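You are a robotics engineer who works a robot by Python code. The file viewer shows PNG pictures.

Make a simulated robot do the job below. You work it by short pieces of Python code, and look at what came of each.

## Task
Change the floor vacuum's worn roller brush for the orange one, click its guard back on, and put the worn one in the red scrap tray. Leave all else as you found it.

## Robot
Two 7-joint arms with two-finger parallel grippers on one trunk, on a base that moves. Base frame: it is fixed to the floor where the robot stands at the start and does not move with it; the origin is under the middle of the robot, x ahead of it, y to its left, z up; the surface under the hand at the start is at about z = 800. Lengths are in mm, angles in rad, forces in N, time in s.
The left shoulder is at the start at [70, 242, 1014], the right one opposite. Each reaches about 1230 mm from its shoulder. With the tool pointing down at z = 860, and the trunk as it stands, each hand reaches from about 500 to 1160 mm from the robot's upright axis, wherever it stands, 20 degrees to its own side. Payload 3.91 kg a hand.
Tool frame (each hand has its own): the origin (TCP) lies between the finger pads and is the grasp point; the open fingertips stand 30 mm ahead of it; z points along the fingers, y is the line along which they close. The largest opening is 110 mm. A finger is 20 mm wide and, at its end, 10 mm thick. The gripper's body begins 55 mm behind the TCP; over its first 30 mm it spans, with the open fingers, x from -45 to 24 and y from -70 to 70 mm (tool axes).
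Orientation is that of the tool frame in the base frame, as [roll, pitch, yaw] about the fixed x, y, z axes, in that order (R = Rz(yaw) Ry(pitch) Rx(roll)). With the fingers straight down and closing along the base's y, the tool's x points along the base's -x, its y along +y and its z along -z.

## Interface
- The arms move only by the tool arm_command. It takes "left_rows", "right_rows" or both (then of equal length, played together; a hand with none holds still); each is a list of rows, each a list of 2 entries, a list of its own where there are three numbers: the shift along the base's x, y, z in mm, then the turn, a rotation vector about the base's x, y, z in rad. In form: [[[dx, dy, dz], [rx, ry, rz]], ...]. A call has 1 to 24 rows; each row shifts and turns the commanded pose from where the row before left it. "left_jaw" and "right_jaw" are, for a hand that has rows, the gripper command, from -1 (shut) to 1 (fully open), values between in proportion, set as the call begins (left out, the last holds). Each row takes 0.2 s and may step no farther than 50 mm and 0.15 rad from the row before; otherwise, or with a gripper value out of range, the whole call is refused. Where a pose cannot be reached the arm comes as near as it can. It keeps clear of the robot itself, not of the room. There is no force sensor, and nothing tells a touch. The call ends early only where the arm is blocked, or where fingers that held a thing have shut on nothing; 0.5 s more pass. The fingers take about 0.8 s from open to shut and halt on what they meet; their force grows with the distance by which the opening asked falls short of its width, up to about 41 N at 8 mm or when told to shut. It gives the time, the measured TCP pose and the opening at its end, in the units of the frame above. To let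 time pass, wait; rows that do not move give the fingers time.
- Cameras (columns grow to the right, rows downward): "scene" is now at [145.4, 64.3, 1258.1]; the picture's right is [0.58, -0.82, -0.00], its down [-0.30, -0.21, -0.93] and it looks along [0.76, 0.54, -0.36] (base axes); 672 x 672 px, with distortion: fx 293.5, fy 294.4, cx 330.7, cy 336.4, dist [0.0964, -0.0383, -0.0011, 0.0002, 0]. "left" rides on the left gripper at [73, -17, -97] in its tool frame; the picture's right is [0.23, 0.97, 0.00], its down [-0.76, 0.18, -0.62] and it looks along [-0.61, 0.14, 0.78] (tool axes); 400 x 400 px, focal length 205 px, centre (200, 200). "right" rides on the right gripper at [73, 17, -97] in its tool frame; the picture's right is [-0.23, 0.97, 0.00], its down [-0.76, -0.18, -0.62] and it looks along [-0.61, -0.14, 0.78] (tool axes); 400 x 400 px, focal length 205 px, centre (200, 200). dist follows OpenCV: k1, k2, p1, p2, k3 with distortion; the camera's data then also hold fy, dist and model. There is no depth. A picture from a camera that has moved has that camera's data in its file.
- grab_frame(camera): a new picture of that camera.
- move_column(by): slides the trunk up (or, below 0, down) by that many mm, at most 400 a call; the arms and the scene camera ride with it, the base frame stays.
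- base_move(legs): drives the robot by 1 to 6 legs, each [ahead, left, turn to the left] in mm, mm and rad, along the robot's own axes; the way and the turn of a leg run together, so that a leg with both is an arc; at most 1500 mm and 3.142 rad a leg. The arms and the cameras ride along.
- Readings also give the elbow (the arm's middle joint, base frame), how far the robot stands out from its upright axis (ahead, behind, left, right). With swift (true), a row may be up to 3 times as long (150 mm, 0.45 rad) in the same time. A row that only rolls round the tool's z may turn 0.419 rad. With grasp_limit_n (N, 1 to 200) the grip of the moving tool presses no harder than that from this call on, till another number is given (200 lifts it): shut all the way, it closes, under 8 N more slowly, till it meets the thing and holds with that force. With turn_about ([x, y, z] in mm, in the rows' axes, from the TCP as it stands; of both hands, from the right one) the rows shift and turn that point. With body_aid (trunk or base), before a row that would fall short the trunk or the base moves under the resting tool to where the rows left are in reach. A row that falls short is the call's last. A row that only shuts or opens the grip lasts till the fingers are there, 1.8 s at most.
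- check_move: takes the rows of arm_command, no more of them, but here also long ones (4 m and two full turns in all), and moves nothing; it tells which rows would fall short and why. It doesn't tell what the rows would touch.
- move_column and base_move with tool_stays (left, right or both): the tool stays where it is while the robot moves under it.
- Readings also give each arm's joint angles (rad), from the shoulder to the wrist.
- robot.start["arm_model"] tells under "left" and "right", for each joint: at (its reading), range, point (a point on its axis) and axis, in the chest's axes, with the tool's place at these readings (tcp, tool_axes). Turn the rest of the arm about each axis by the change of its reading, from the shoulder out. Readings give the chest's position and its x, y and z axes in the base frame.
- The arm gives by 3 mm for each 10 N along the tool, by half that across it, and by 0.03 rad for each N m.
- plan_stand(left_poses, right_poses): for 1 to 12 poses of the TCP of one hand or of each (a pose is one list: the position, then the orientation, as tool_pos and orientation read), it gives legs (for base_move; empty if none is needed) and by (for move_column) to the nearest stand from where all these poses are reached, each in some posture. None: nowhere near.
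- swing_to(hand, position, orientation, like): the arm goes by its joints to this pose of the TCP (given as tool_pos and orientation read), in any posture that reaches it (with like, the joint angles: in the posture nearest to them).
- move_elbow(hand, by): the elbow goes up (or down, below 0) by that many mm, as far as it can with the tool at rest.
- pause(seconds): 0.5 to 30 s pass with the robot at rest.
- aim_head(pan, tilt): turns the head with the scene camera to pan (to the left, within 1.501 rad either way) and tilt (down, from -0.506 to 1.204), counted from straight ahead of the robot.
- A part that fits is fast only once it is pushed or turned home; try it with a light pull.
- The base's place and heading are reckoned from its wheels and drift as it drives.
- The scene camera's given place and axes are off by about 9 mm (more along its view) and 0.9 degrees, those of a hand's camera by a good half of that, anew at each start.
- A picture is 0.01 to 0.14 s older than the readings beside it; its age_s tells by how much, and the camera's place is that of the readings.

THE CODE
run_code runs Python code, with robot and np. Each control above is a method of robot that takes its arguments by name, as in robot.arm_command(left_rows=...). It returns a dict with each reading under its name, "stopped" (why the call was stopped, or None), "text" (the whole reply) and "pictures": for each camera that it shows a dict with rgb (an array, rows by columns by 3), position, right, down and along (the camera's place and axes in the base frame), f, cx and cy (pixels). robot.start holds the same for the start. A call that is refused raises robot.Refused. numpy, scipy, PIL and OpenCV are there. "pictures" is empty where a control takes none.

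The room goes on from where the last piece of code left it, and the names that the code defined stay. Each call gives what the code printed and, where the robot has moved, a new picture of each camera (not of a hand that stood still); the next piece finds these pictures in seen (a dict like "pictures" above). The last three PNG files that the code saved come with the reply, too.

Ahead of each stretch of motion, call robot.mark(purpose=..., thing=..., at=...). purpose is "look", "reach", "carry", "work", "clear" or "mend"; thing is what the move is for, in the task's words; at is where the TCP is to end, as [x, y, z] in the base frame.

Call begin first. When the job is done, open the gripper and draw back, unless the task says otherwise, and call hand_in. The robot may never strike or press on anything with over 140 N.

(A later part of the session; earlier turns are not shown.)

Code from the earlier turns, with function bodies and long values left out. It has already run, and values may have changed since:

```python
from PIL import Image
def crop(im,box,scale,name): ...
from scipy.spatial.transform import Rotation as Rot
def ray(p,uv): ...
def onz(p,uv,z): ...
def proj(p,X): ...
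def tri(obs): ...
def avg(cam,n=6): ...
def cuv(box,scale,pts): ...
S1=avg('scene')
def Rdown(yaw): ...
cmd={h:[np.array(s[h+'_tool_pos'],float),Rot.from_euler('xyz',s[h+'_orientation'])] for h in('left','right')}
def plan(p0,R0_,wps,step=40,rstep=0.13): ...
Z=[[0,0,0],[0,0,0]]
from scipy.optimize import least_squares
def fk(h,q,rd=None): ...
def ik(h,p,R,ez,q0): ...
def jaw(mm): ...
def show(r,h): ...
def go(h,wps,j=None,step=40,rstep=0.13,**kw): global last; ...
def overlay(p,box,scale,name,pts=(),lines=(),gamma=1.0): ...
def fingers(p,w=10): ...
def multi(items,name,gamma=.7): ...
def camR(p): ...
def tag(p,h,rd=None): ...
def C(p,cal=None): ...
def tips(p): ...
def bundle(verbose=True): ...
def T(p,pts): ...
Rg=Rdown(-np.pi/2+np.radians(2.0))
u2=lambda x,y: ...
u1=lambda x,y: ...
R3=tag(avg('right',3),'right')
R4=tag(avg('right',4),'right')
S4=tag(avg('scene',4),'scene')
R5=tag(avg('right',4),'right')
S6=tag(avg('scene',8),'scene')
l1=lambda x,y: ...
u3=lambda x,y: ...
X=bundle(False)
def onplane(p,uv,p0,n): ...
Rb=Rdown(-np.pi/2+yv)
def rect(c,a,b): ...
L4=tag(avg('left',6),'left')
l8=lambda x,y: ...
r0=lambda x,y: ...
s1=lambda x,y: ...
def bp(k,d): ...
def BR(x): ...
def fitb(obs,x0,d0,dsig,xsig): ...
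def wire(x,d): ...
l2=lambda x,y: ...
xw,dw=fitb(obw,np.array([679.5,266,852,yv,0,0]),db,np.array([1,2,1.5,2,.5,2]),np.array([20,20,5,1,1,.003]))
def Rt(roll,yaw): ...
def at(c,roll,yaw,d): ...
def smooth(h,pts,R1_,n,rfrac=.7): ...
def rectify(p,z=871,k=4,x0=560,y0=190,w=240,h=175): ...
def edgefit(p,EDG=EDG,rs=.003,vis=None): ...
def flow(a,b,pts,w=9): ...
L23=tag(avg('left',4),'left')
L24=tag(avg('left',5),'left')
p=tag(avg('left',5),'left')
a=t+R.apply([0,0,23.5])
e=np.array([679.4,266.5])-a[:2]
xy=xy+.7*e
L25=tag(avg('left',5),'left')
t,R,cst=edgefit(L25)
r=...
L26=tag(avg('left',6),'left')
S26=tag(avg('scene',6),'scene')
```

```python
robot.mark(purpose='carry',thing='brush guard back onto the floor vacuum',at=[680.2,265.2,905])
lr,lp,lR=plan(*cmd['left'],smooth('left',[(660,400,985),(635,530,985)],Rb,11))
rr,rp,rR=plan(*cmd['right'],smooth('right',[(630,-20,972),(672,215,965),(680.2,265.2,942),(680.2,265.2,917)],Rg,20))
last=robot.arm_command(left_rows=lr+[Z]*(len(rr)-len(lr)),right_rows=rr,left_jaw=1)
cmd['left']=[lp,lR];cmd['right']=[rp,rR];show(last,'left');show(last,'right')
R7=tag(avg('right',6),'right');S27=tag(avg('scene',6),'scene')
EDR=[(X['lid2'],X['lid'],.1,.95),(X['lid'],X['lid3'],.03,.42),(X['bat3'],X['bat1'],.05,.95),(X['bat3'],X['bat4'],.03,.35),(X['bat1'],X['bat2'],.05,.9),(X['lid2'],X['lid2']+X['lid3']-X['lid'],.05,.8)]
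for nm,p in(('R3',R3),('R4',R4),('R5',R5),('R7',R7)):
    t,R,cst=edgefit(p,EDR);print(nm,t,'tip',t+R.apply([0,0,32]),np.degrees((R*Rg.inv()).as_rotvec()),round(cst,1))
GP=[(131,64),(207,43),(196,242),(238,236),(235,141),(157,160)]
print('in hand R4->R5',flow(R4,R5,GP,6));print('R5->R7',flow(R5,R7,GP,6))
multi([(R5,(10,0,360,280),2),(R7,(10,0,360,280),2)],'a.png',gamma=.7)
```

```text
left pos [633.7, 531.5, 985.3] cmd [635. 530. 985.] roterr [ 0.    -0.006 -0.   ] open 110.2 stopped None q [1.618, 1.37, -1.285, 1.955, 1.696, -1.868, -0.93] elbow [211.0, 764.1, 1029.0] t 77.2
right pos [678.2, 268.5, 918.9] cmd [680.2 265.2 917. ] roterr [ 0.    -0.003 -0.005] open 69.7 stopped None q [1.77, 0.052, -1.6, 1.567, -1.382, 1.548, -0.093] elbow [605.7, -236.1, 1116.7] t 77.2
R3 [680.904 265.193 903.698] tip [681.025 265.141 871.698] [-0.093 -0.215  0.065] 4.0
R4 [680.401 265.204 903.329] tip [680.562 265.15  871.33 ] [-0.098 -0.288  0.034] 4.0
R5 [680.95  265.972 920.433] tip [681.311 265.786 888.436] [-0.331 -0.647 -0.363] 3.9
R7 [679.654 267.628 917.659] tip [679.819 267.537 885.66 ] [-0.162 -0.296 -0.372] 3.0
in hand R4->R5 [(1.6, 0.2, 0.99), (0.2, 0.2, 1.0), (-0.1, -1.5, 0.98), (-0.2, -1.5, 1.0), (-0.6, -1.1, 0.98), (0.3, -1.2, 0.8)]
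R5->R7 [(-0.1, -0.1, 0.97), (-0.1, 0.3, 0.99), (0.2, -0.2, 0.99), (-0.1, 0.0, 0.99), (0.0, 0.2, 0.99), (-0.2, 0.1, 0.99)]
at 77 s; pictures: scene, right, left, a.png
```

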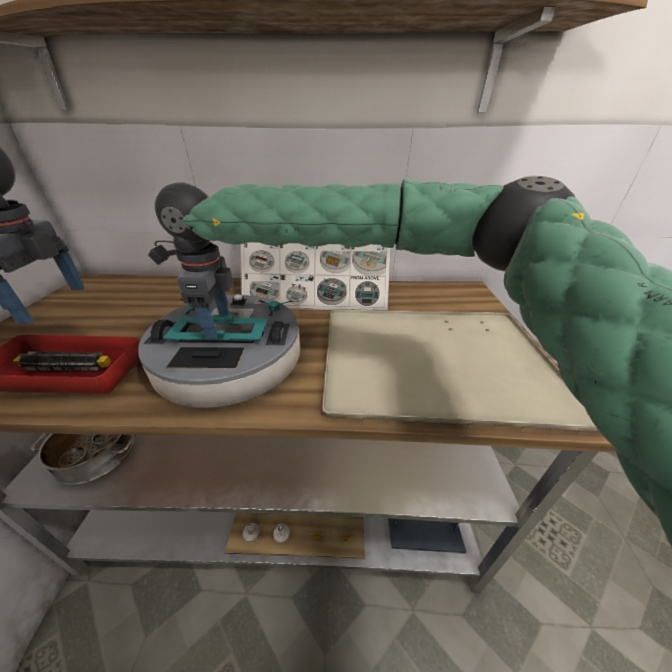

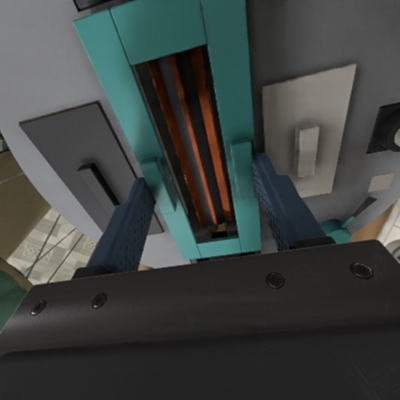

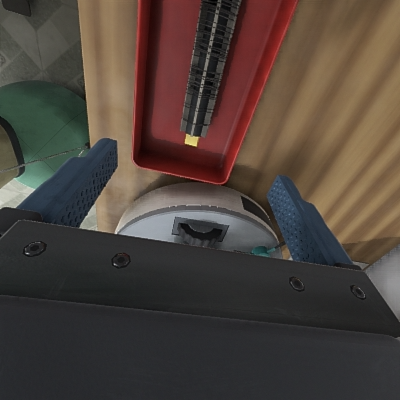

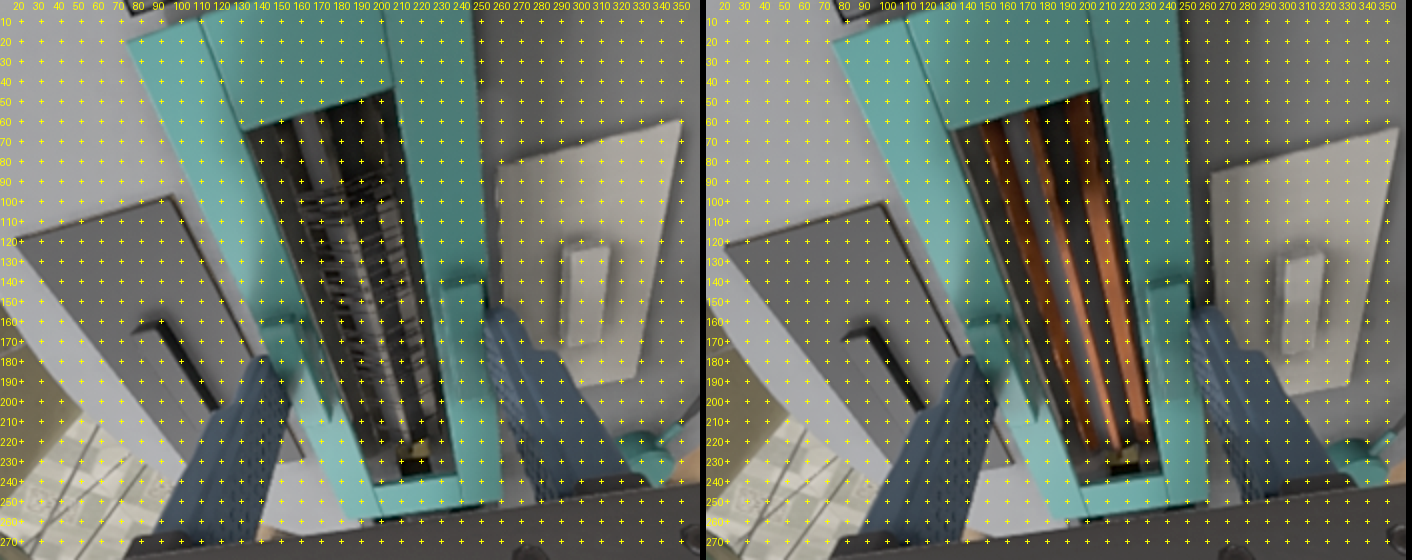

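```python
t4,Q4,_=edgefit(R4,EDR)
def intool(p):
    q=C(p);o=dict(q);Ri=p['tR'].inv();o['position']=Ri.apply(q['position']-p['tp'])
    for k in('right','down','along'):o[k]=Ri.apply(q[k])
    return o
ct=intool(R4)
P4=np.array([onz(ct,[uv],z)[0] for uv,z in zip(GP,[30,30,30,30,21.5,21.5])])
def inhand(p):
    uv=np.array(GP)+np.array(flow(R4,p,GP,6))[:,:2]
    o=least_squares(lambda x:np.r_[((proj(ct,Rot.from_rotvec(x[3:]).apply(P4-[0,0,30])+[0,0,30]+x[:3])-uv)/.3).ravel(),x[3:]/.006],np.zeros(6),x_scale=[1,1,1,.01,.01,.01]);return o.x
def guarderr(p):
    t,Q,_=edgefit(p,EDR);x=inhand(p)
    e=t+Q.apply(x[:3]+[0,0,30])-(t4+Q4.apply([0,0,30]));rv=(Q*Rot.from_rotvec(x[3:])*Q4.inv()).as_rotvec()
    print('tcp',t,'in hand',x[:3],np.degrees(x[3:]),'guard err',e,np.degrees(rv));return e,rv
e,rv=guarderr(R7)
Rg2=Rot.from_rotvec(-.7*rv)*Rg
tgt=cmd['right'][0]-e+[0,0,3.0]
r=go('right',[(tgt,Rg2)],step=4)
R8=tag(avg('right',6),'right');e,rv=guarderr(R8)
```

```text
tcp [679.654 267.628 917.659] in hand [-0.226 -0.038  1.933] [-0.083  0.023  0.018] guard err [-0.764  2.157 12.397] [-0.037 -0.09  -0.424]
right pos [678.3, 265.1, 911.4] cmd [680.964 263.043 907.603] roterr [-0.005 -0.005 -0.004] open 69.7 stopped None q [1.765, 0.058, -1.609, 1.576, -1.391, 1.543, -0.094] elbow [605.9, -238.4, 1114.6] t 78.3
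tcp [679.984 264.933 910.088] in hand [-0.266 -0.061  2.037] [-0.239  0.001  0.001] guard err [-0.433 -0.716  4.725] [-0.302 -0.288 -0.203]
at 78 s; pictures: scene, right
```

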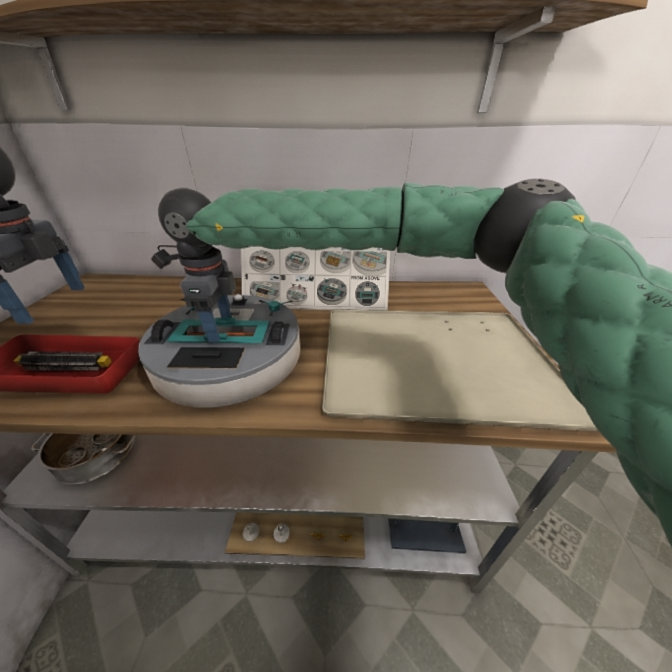

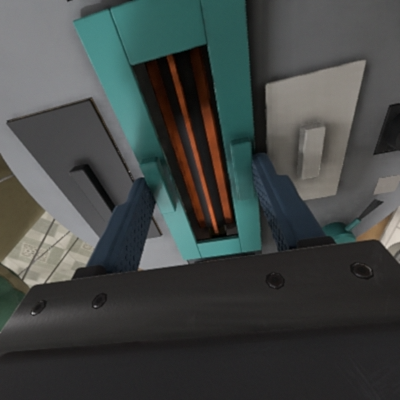

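```python
robot.mark(purpose='work',thing='brush guard',at=[680.4,265.4,905])
gxy=cmd['right'][0][:2]-.8*e[:2]
r=go('right',[((*gxy,906),Rg2),((*gxy,893),Rg2)],step=2.2)
R9=tag(avg('right',6),'right');e,rv=guarderr(R9);S28=tag(avg('scene',6),'scene')
multi([(R4,(10,0,360,280),2),(R9,(10,0,360,280),2)],'a.png',gamma=.7)
multi([(S4,(150,300,290,370),5),(S28,(150,300,290,370),5)],'b.png',gamma=.7)
```

```text
right pos [677.7, 265.2, 906.8] cmd [681.31  263.616 893.   ] roterr [-0.004  0.001 -0.008] open 69.7 stopped None q [1.754, 0.054, -1.611, 1.567, -1.393, 1.539, -0.096] elbow [603.5, -236.6, 1110.3] t 79.9
tcp [680.327 265.536 905.709] in hand [-0.255 -0.056  2.057] [-0.186  0.014 -0.002] guard err [-0.298  0.007  0.324] [-0.093  0.147 -0.342]
at 80 s; pictures: scene, right, a.png, b.png
```

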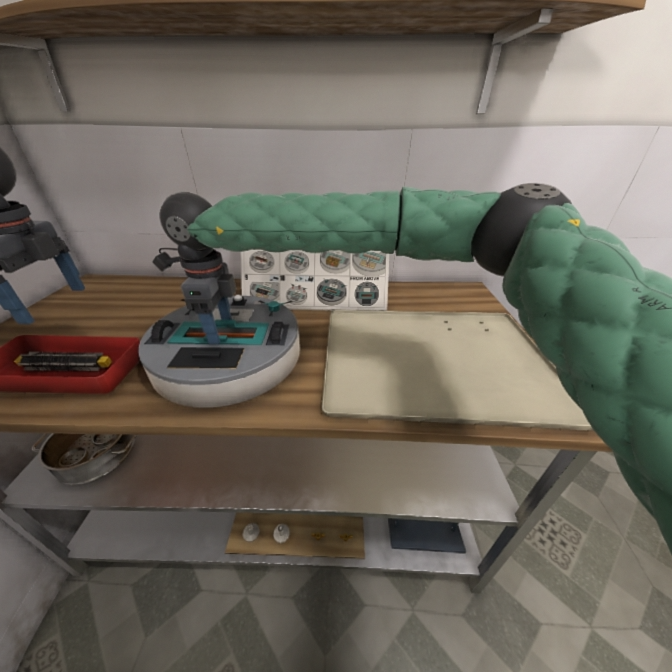

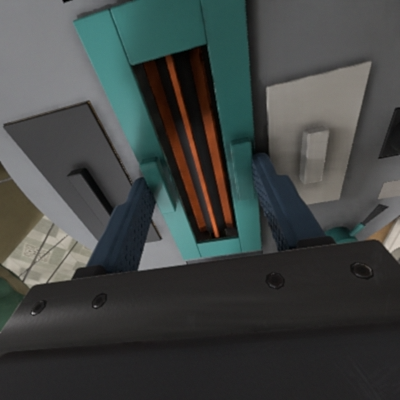

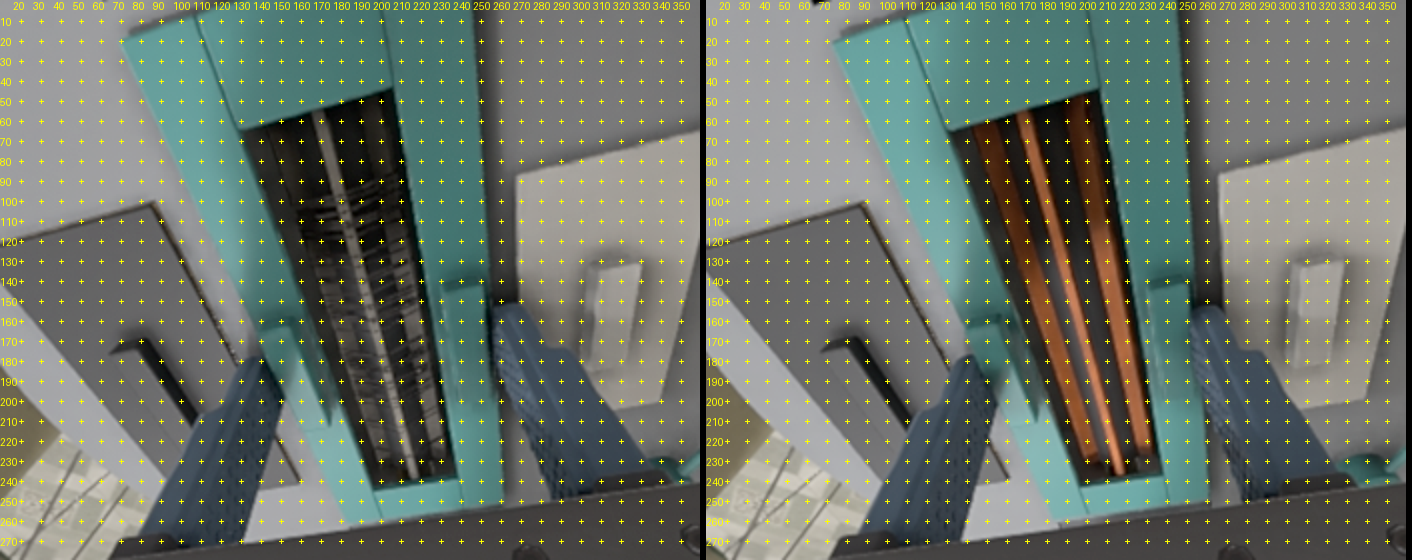

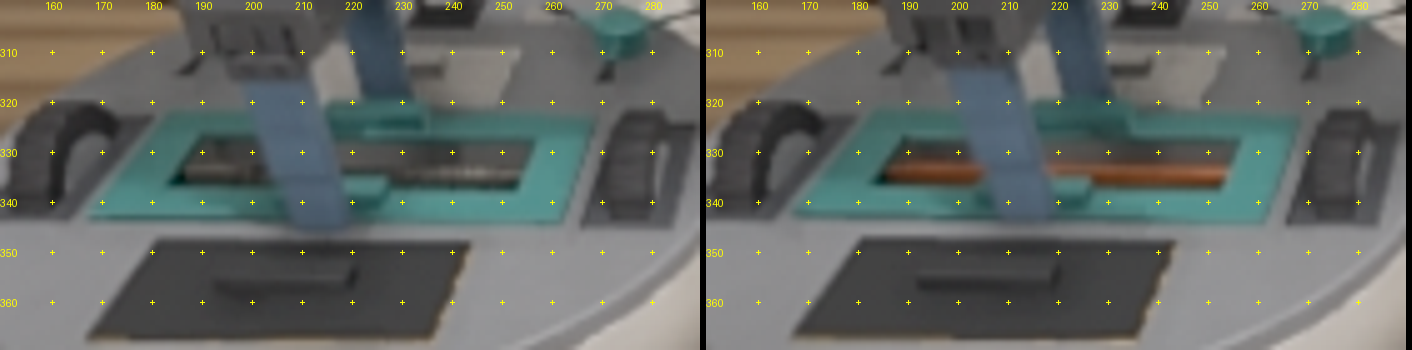

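```python
r=go('right',[((*gxy,903),Rg2,3.5),((*gxy,906.2),Rg2,1.6)])
R10=tag(avg('right',6),'right');e,rv=guarderr(R10);print(R10['tp'])
print(flow(R9,R10,[(88,101),(266,87),(370,62),(12,125),(72,172),(320,131)],6))
```

```text
right pos [677.7, 265.2, 906.8] cmd [681.31  263.616 906.2  ] roterr [-0.004  0.001 -0.008] open 69.7 stopped None q [1.758, 0.058, -1.609, 1.574, -1.391, 1.541, -0.093] elbow [603.8, -236.9, 1110.7] t 81.2
tcp [680.421 265.535 905.651] in hand [-0.254 -0.051  2.016] [-0.197  0.052 -0.004] guard err [-0.225 -0.008  0.307] [-0.084  0.183 -0.356]
[679.083 264.634 907.029]
[(0.0, 0.0, 1.0), (0.0, 0.0, 1.0), (-0.1, 0.1, 1.0), (0.1, 0.0, 1.0), (0.0, 0.0, 1.0), (0.0, 0.0, 1.0)]
at 81 s; pictures: scene
```

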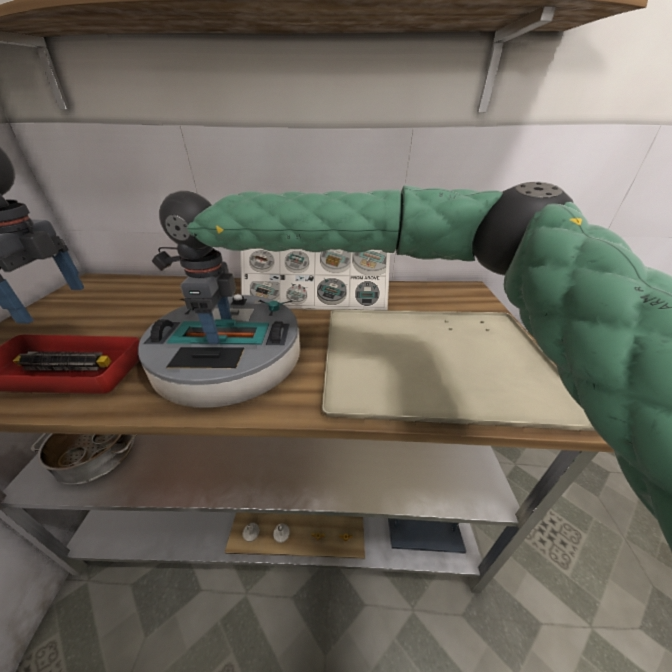

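```python
r=go('right',[((*gxy,907.6),Rg2)])
R11=tag(avg('right',6),'right');e,rv=guarderr(R11);print(R11['tp'])
print(flow(R9,R11,[(88,101),(266,87),(370,62),(12,125),(72,172),(320,131)],6))
```

```text
right pos [677.7, 265.2, 906.9] cmd [681.31  263.616 907.6  ] roterr [-0.004  0.001 -0.008] open 69.7 stopped None q [1.758, 0.058, -1.609, 1.574, -1.391, 1.541, -0.093] elbow [603.8, -236.9, 1110.7] t 81.5
tcp [680.339 265.531 905.718] in hand [-0.285 -0.027  2.104] [-0.156  0.012 -0.019] guard err [-0.265 -0.031  0.285] [-0.106  0.194 -0.329]
[679.089 264.641 907.023]
[(0.0, 0.0, 1.0), (0.0, 0.0, 1.0), (0.0, 0.1, 1.0), (0.1, 0.0, 1.0), (0.0, 0.0, 1.0), (0.1, 0.0, 1.0)]
at 82 s; pictures: scene
```

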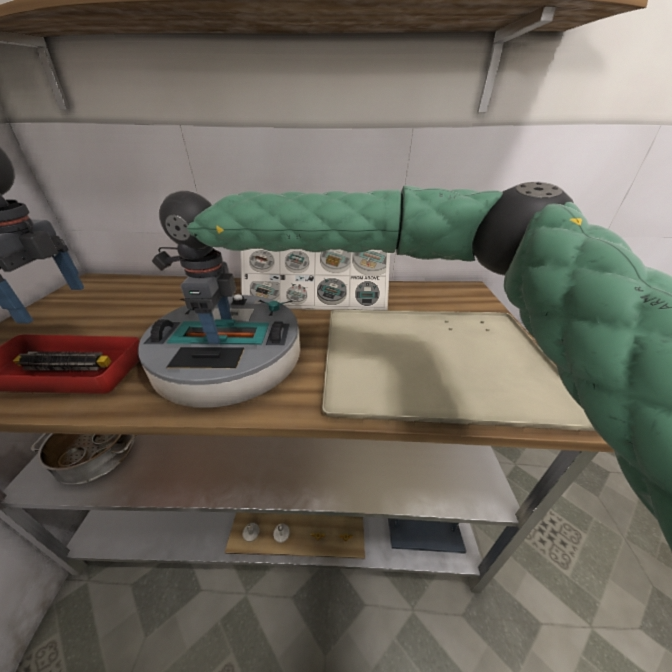

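```python
robot.mark(purpose='clear',thing='brush guard',at=[672,272,1000])
r=go('right',[((*gxy,907.6),Rg2)],j=jaw(90))
R12=tag(avg('right',6),'right');print(R12['tp'],edgefit(R12,EDR)[0])
```

```text
right pos [677.4, 263.9, 907.9] cmd [681.31  263.616 907.6  ] roterr [-0.006  0.002 -0.008] open 89.3 stopped None q [1.758, 0.058, -1.607, 1.573, -1.389, 1.543, -0.094] elbow [600.6, -234.7, 1112.2] t 82.3
[680.219 265.343 908.154] [680.687 265.17  907.492]
at 82 s; pictures: scene, right
```

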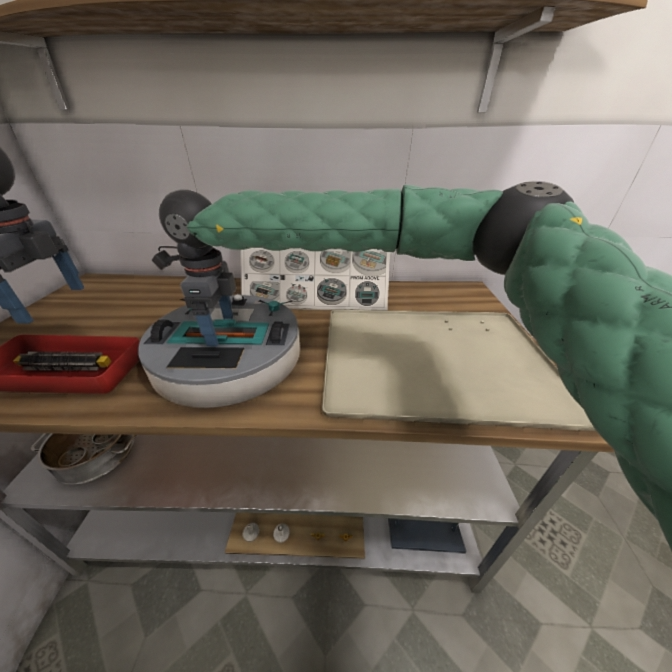

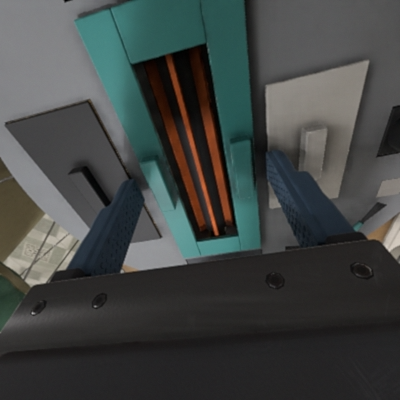

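```python
r=go('right',[((*gxy,920),Rg2),((670,274,1010),Rg2,32)],j=1)
R13=tag(avg('right',6),'right');S30=tag(avg('scene',6),'scene')
overlay(C(R13),(40,0,380,260),3,'a.png',lines=[[X['g%d'%i] for i in (0,1,2,3,0)]],pts=[X[k] for k in('lid','lid2','lid3','bat1','bat2','bat3','bat4')],gamma=.8)
Image.fromarray(np.vstack([S1['rgb'][190:460],S30['rgb'][190:460]])).resize((1344,1080),Image.BICUBIC).save('b.png')
```

```text
right pos [667.1, 274.9, 1013.1] cmd [ 670.  274. 1010.] roterr [-0.006  0.002 -0.006] open 109.9 stopped None q [1.862, 0.037, -1.529, 1.525, -1.286, 1.632, -0.099] elbow [586.5, -227.0, 1171.0] t 84.1
at 84 s; pictures: scene, right, a.png, b.png
```

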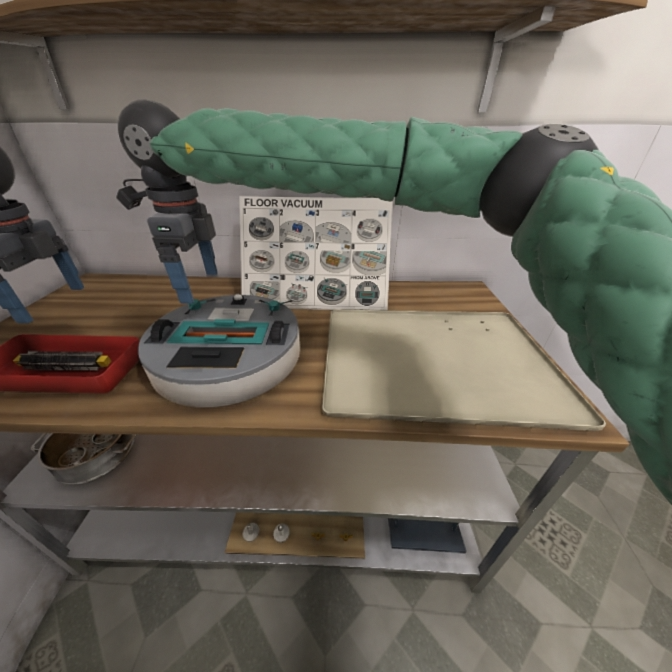

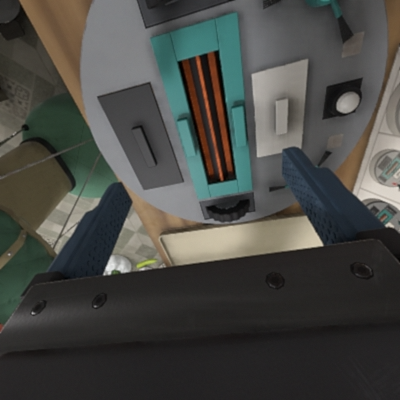

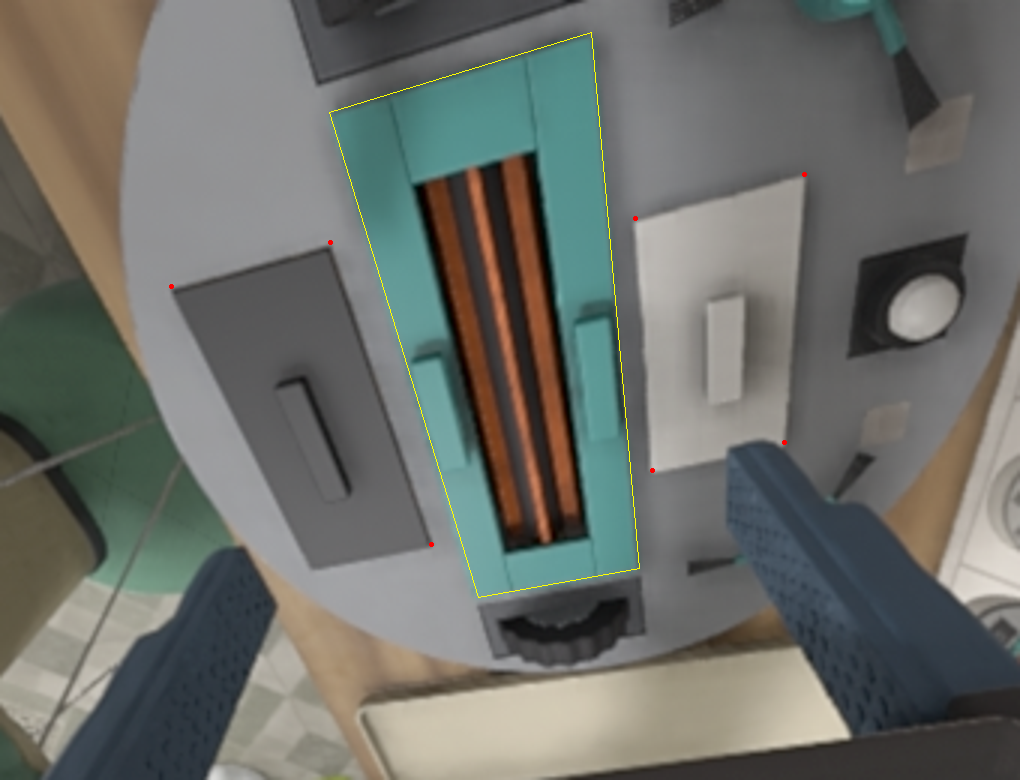

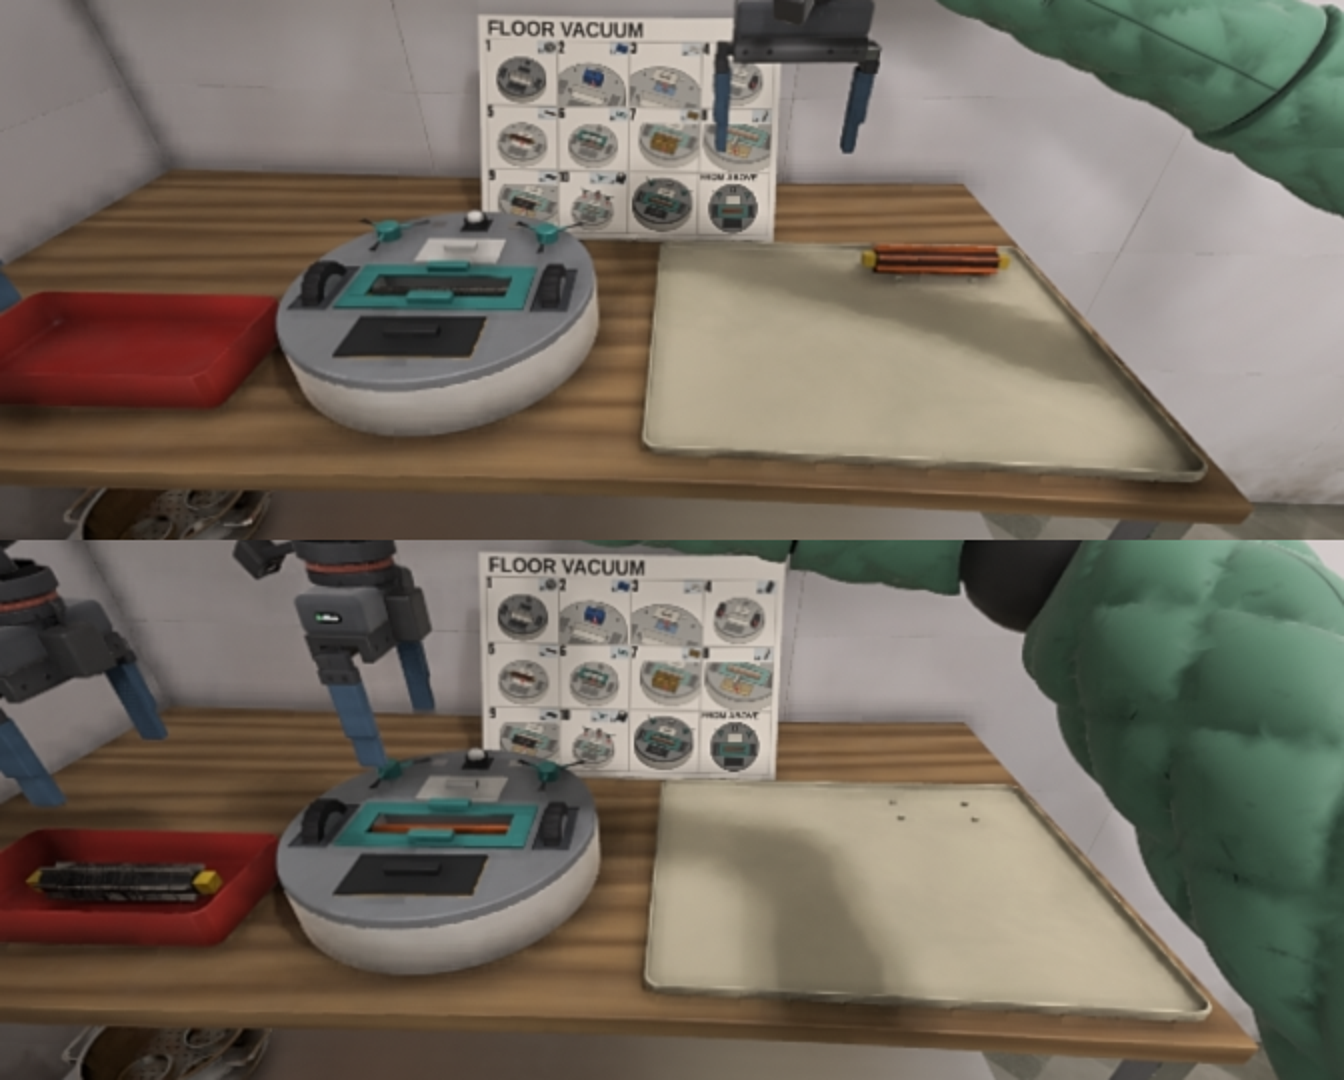

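Request:
hand_in()

```text
Handed in.
```

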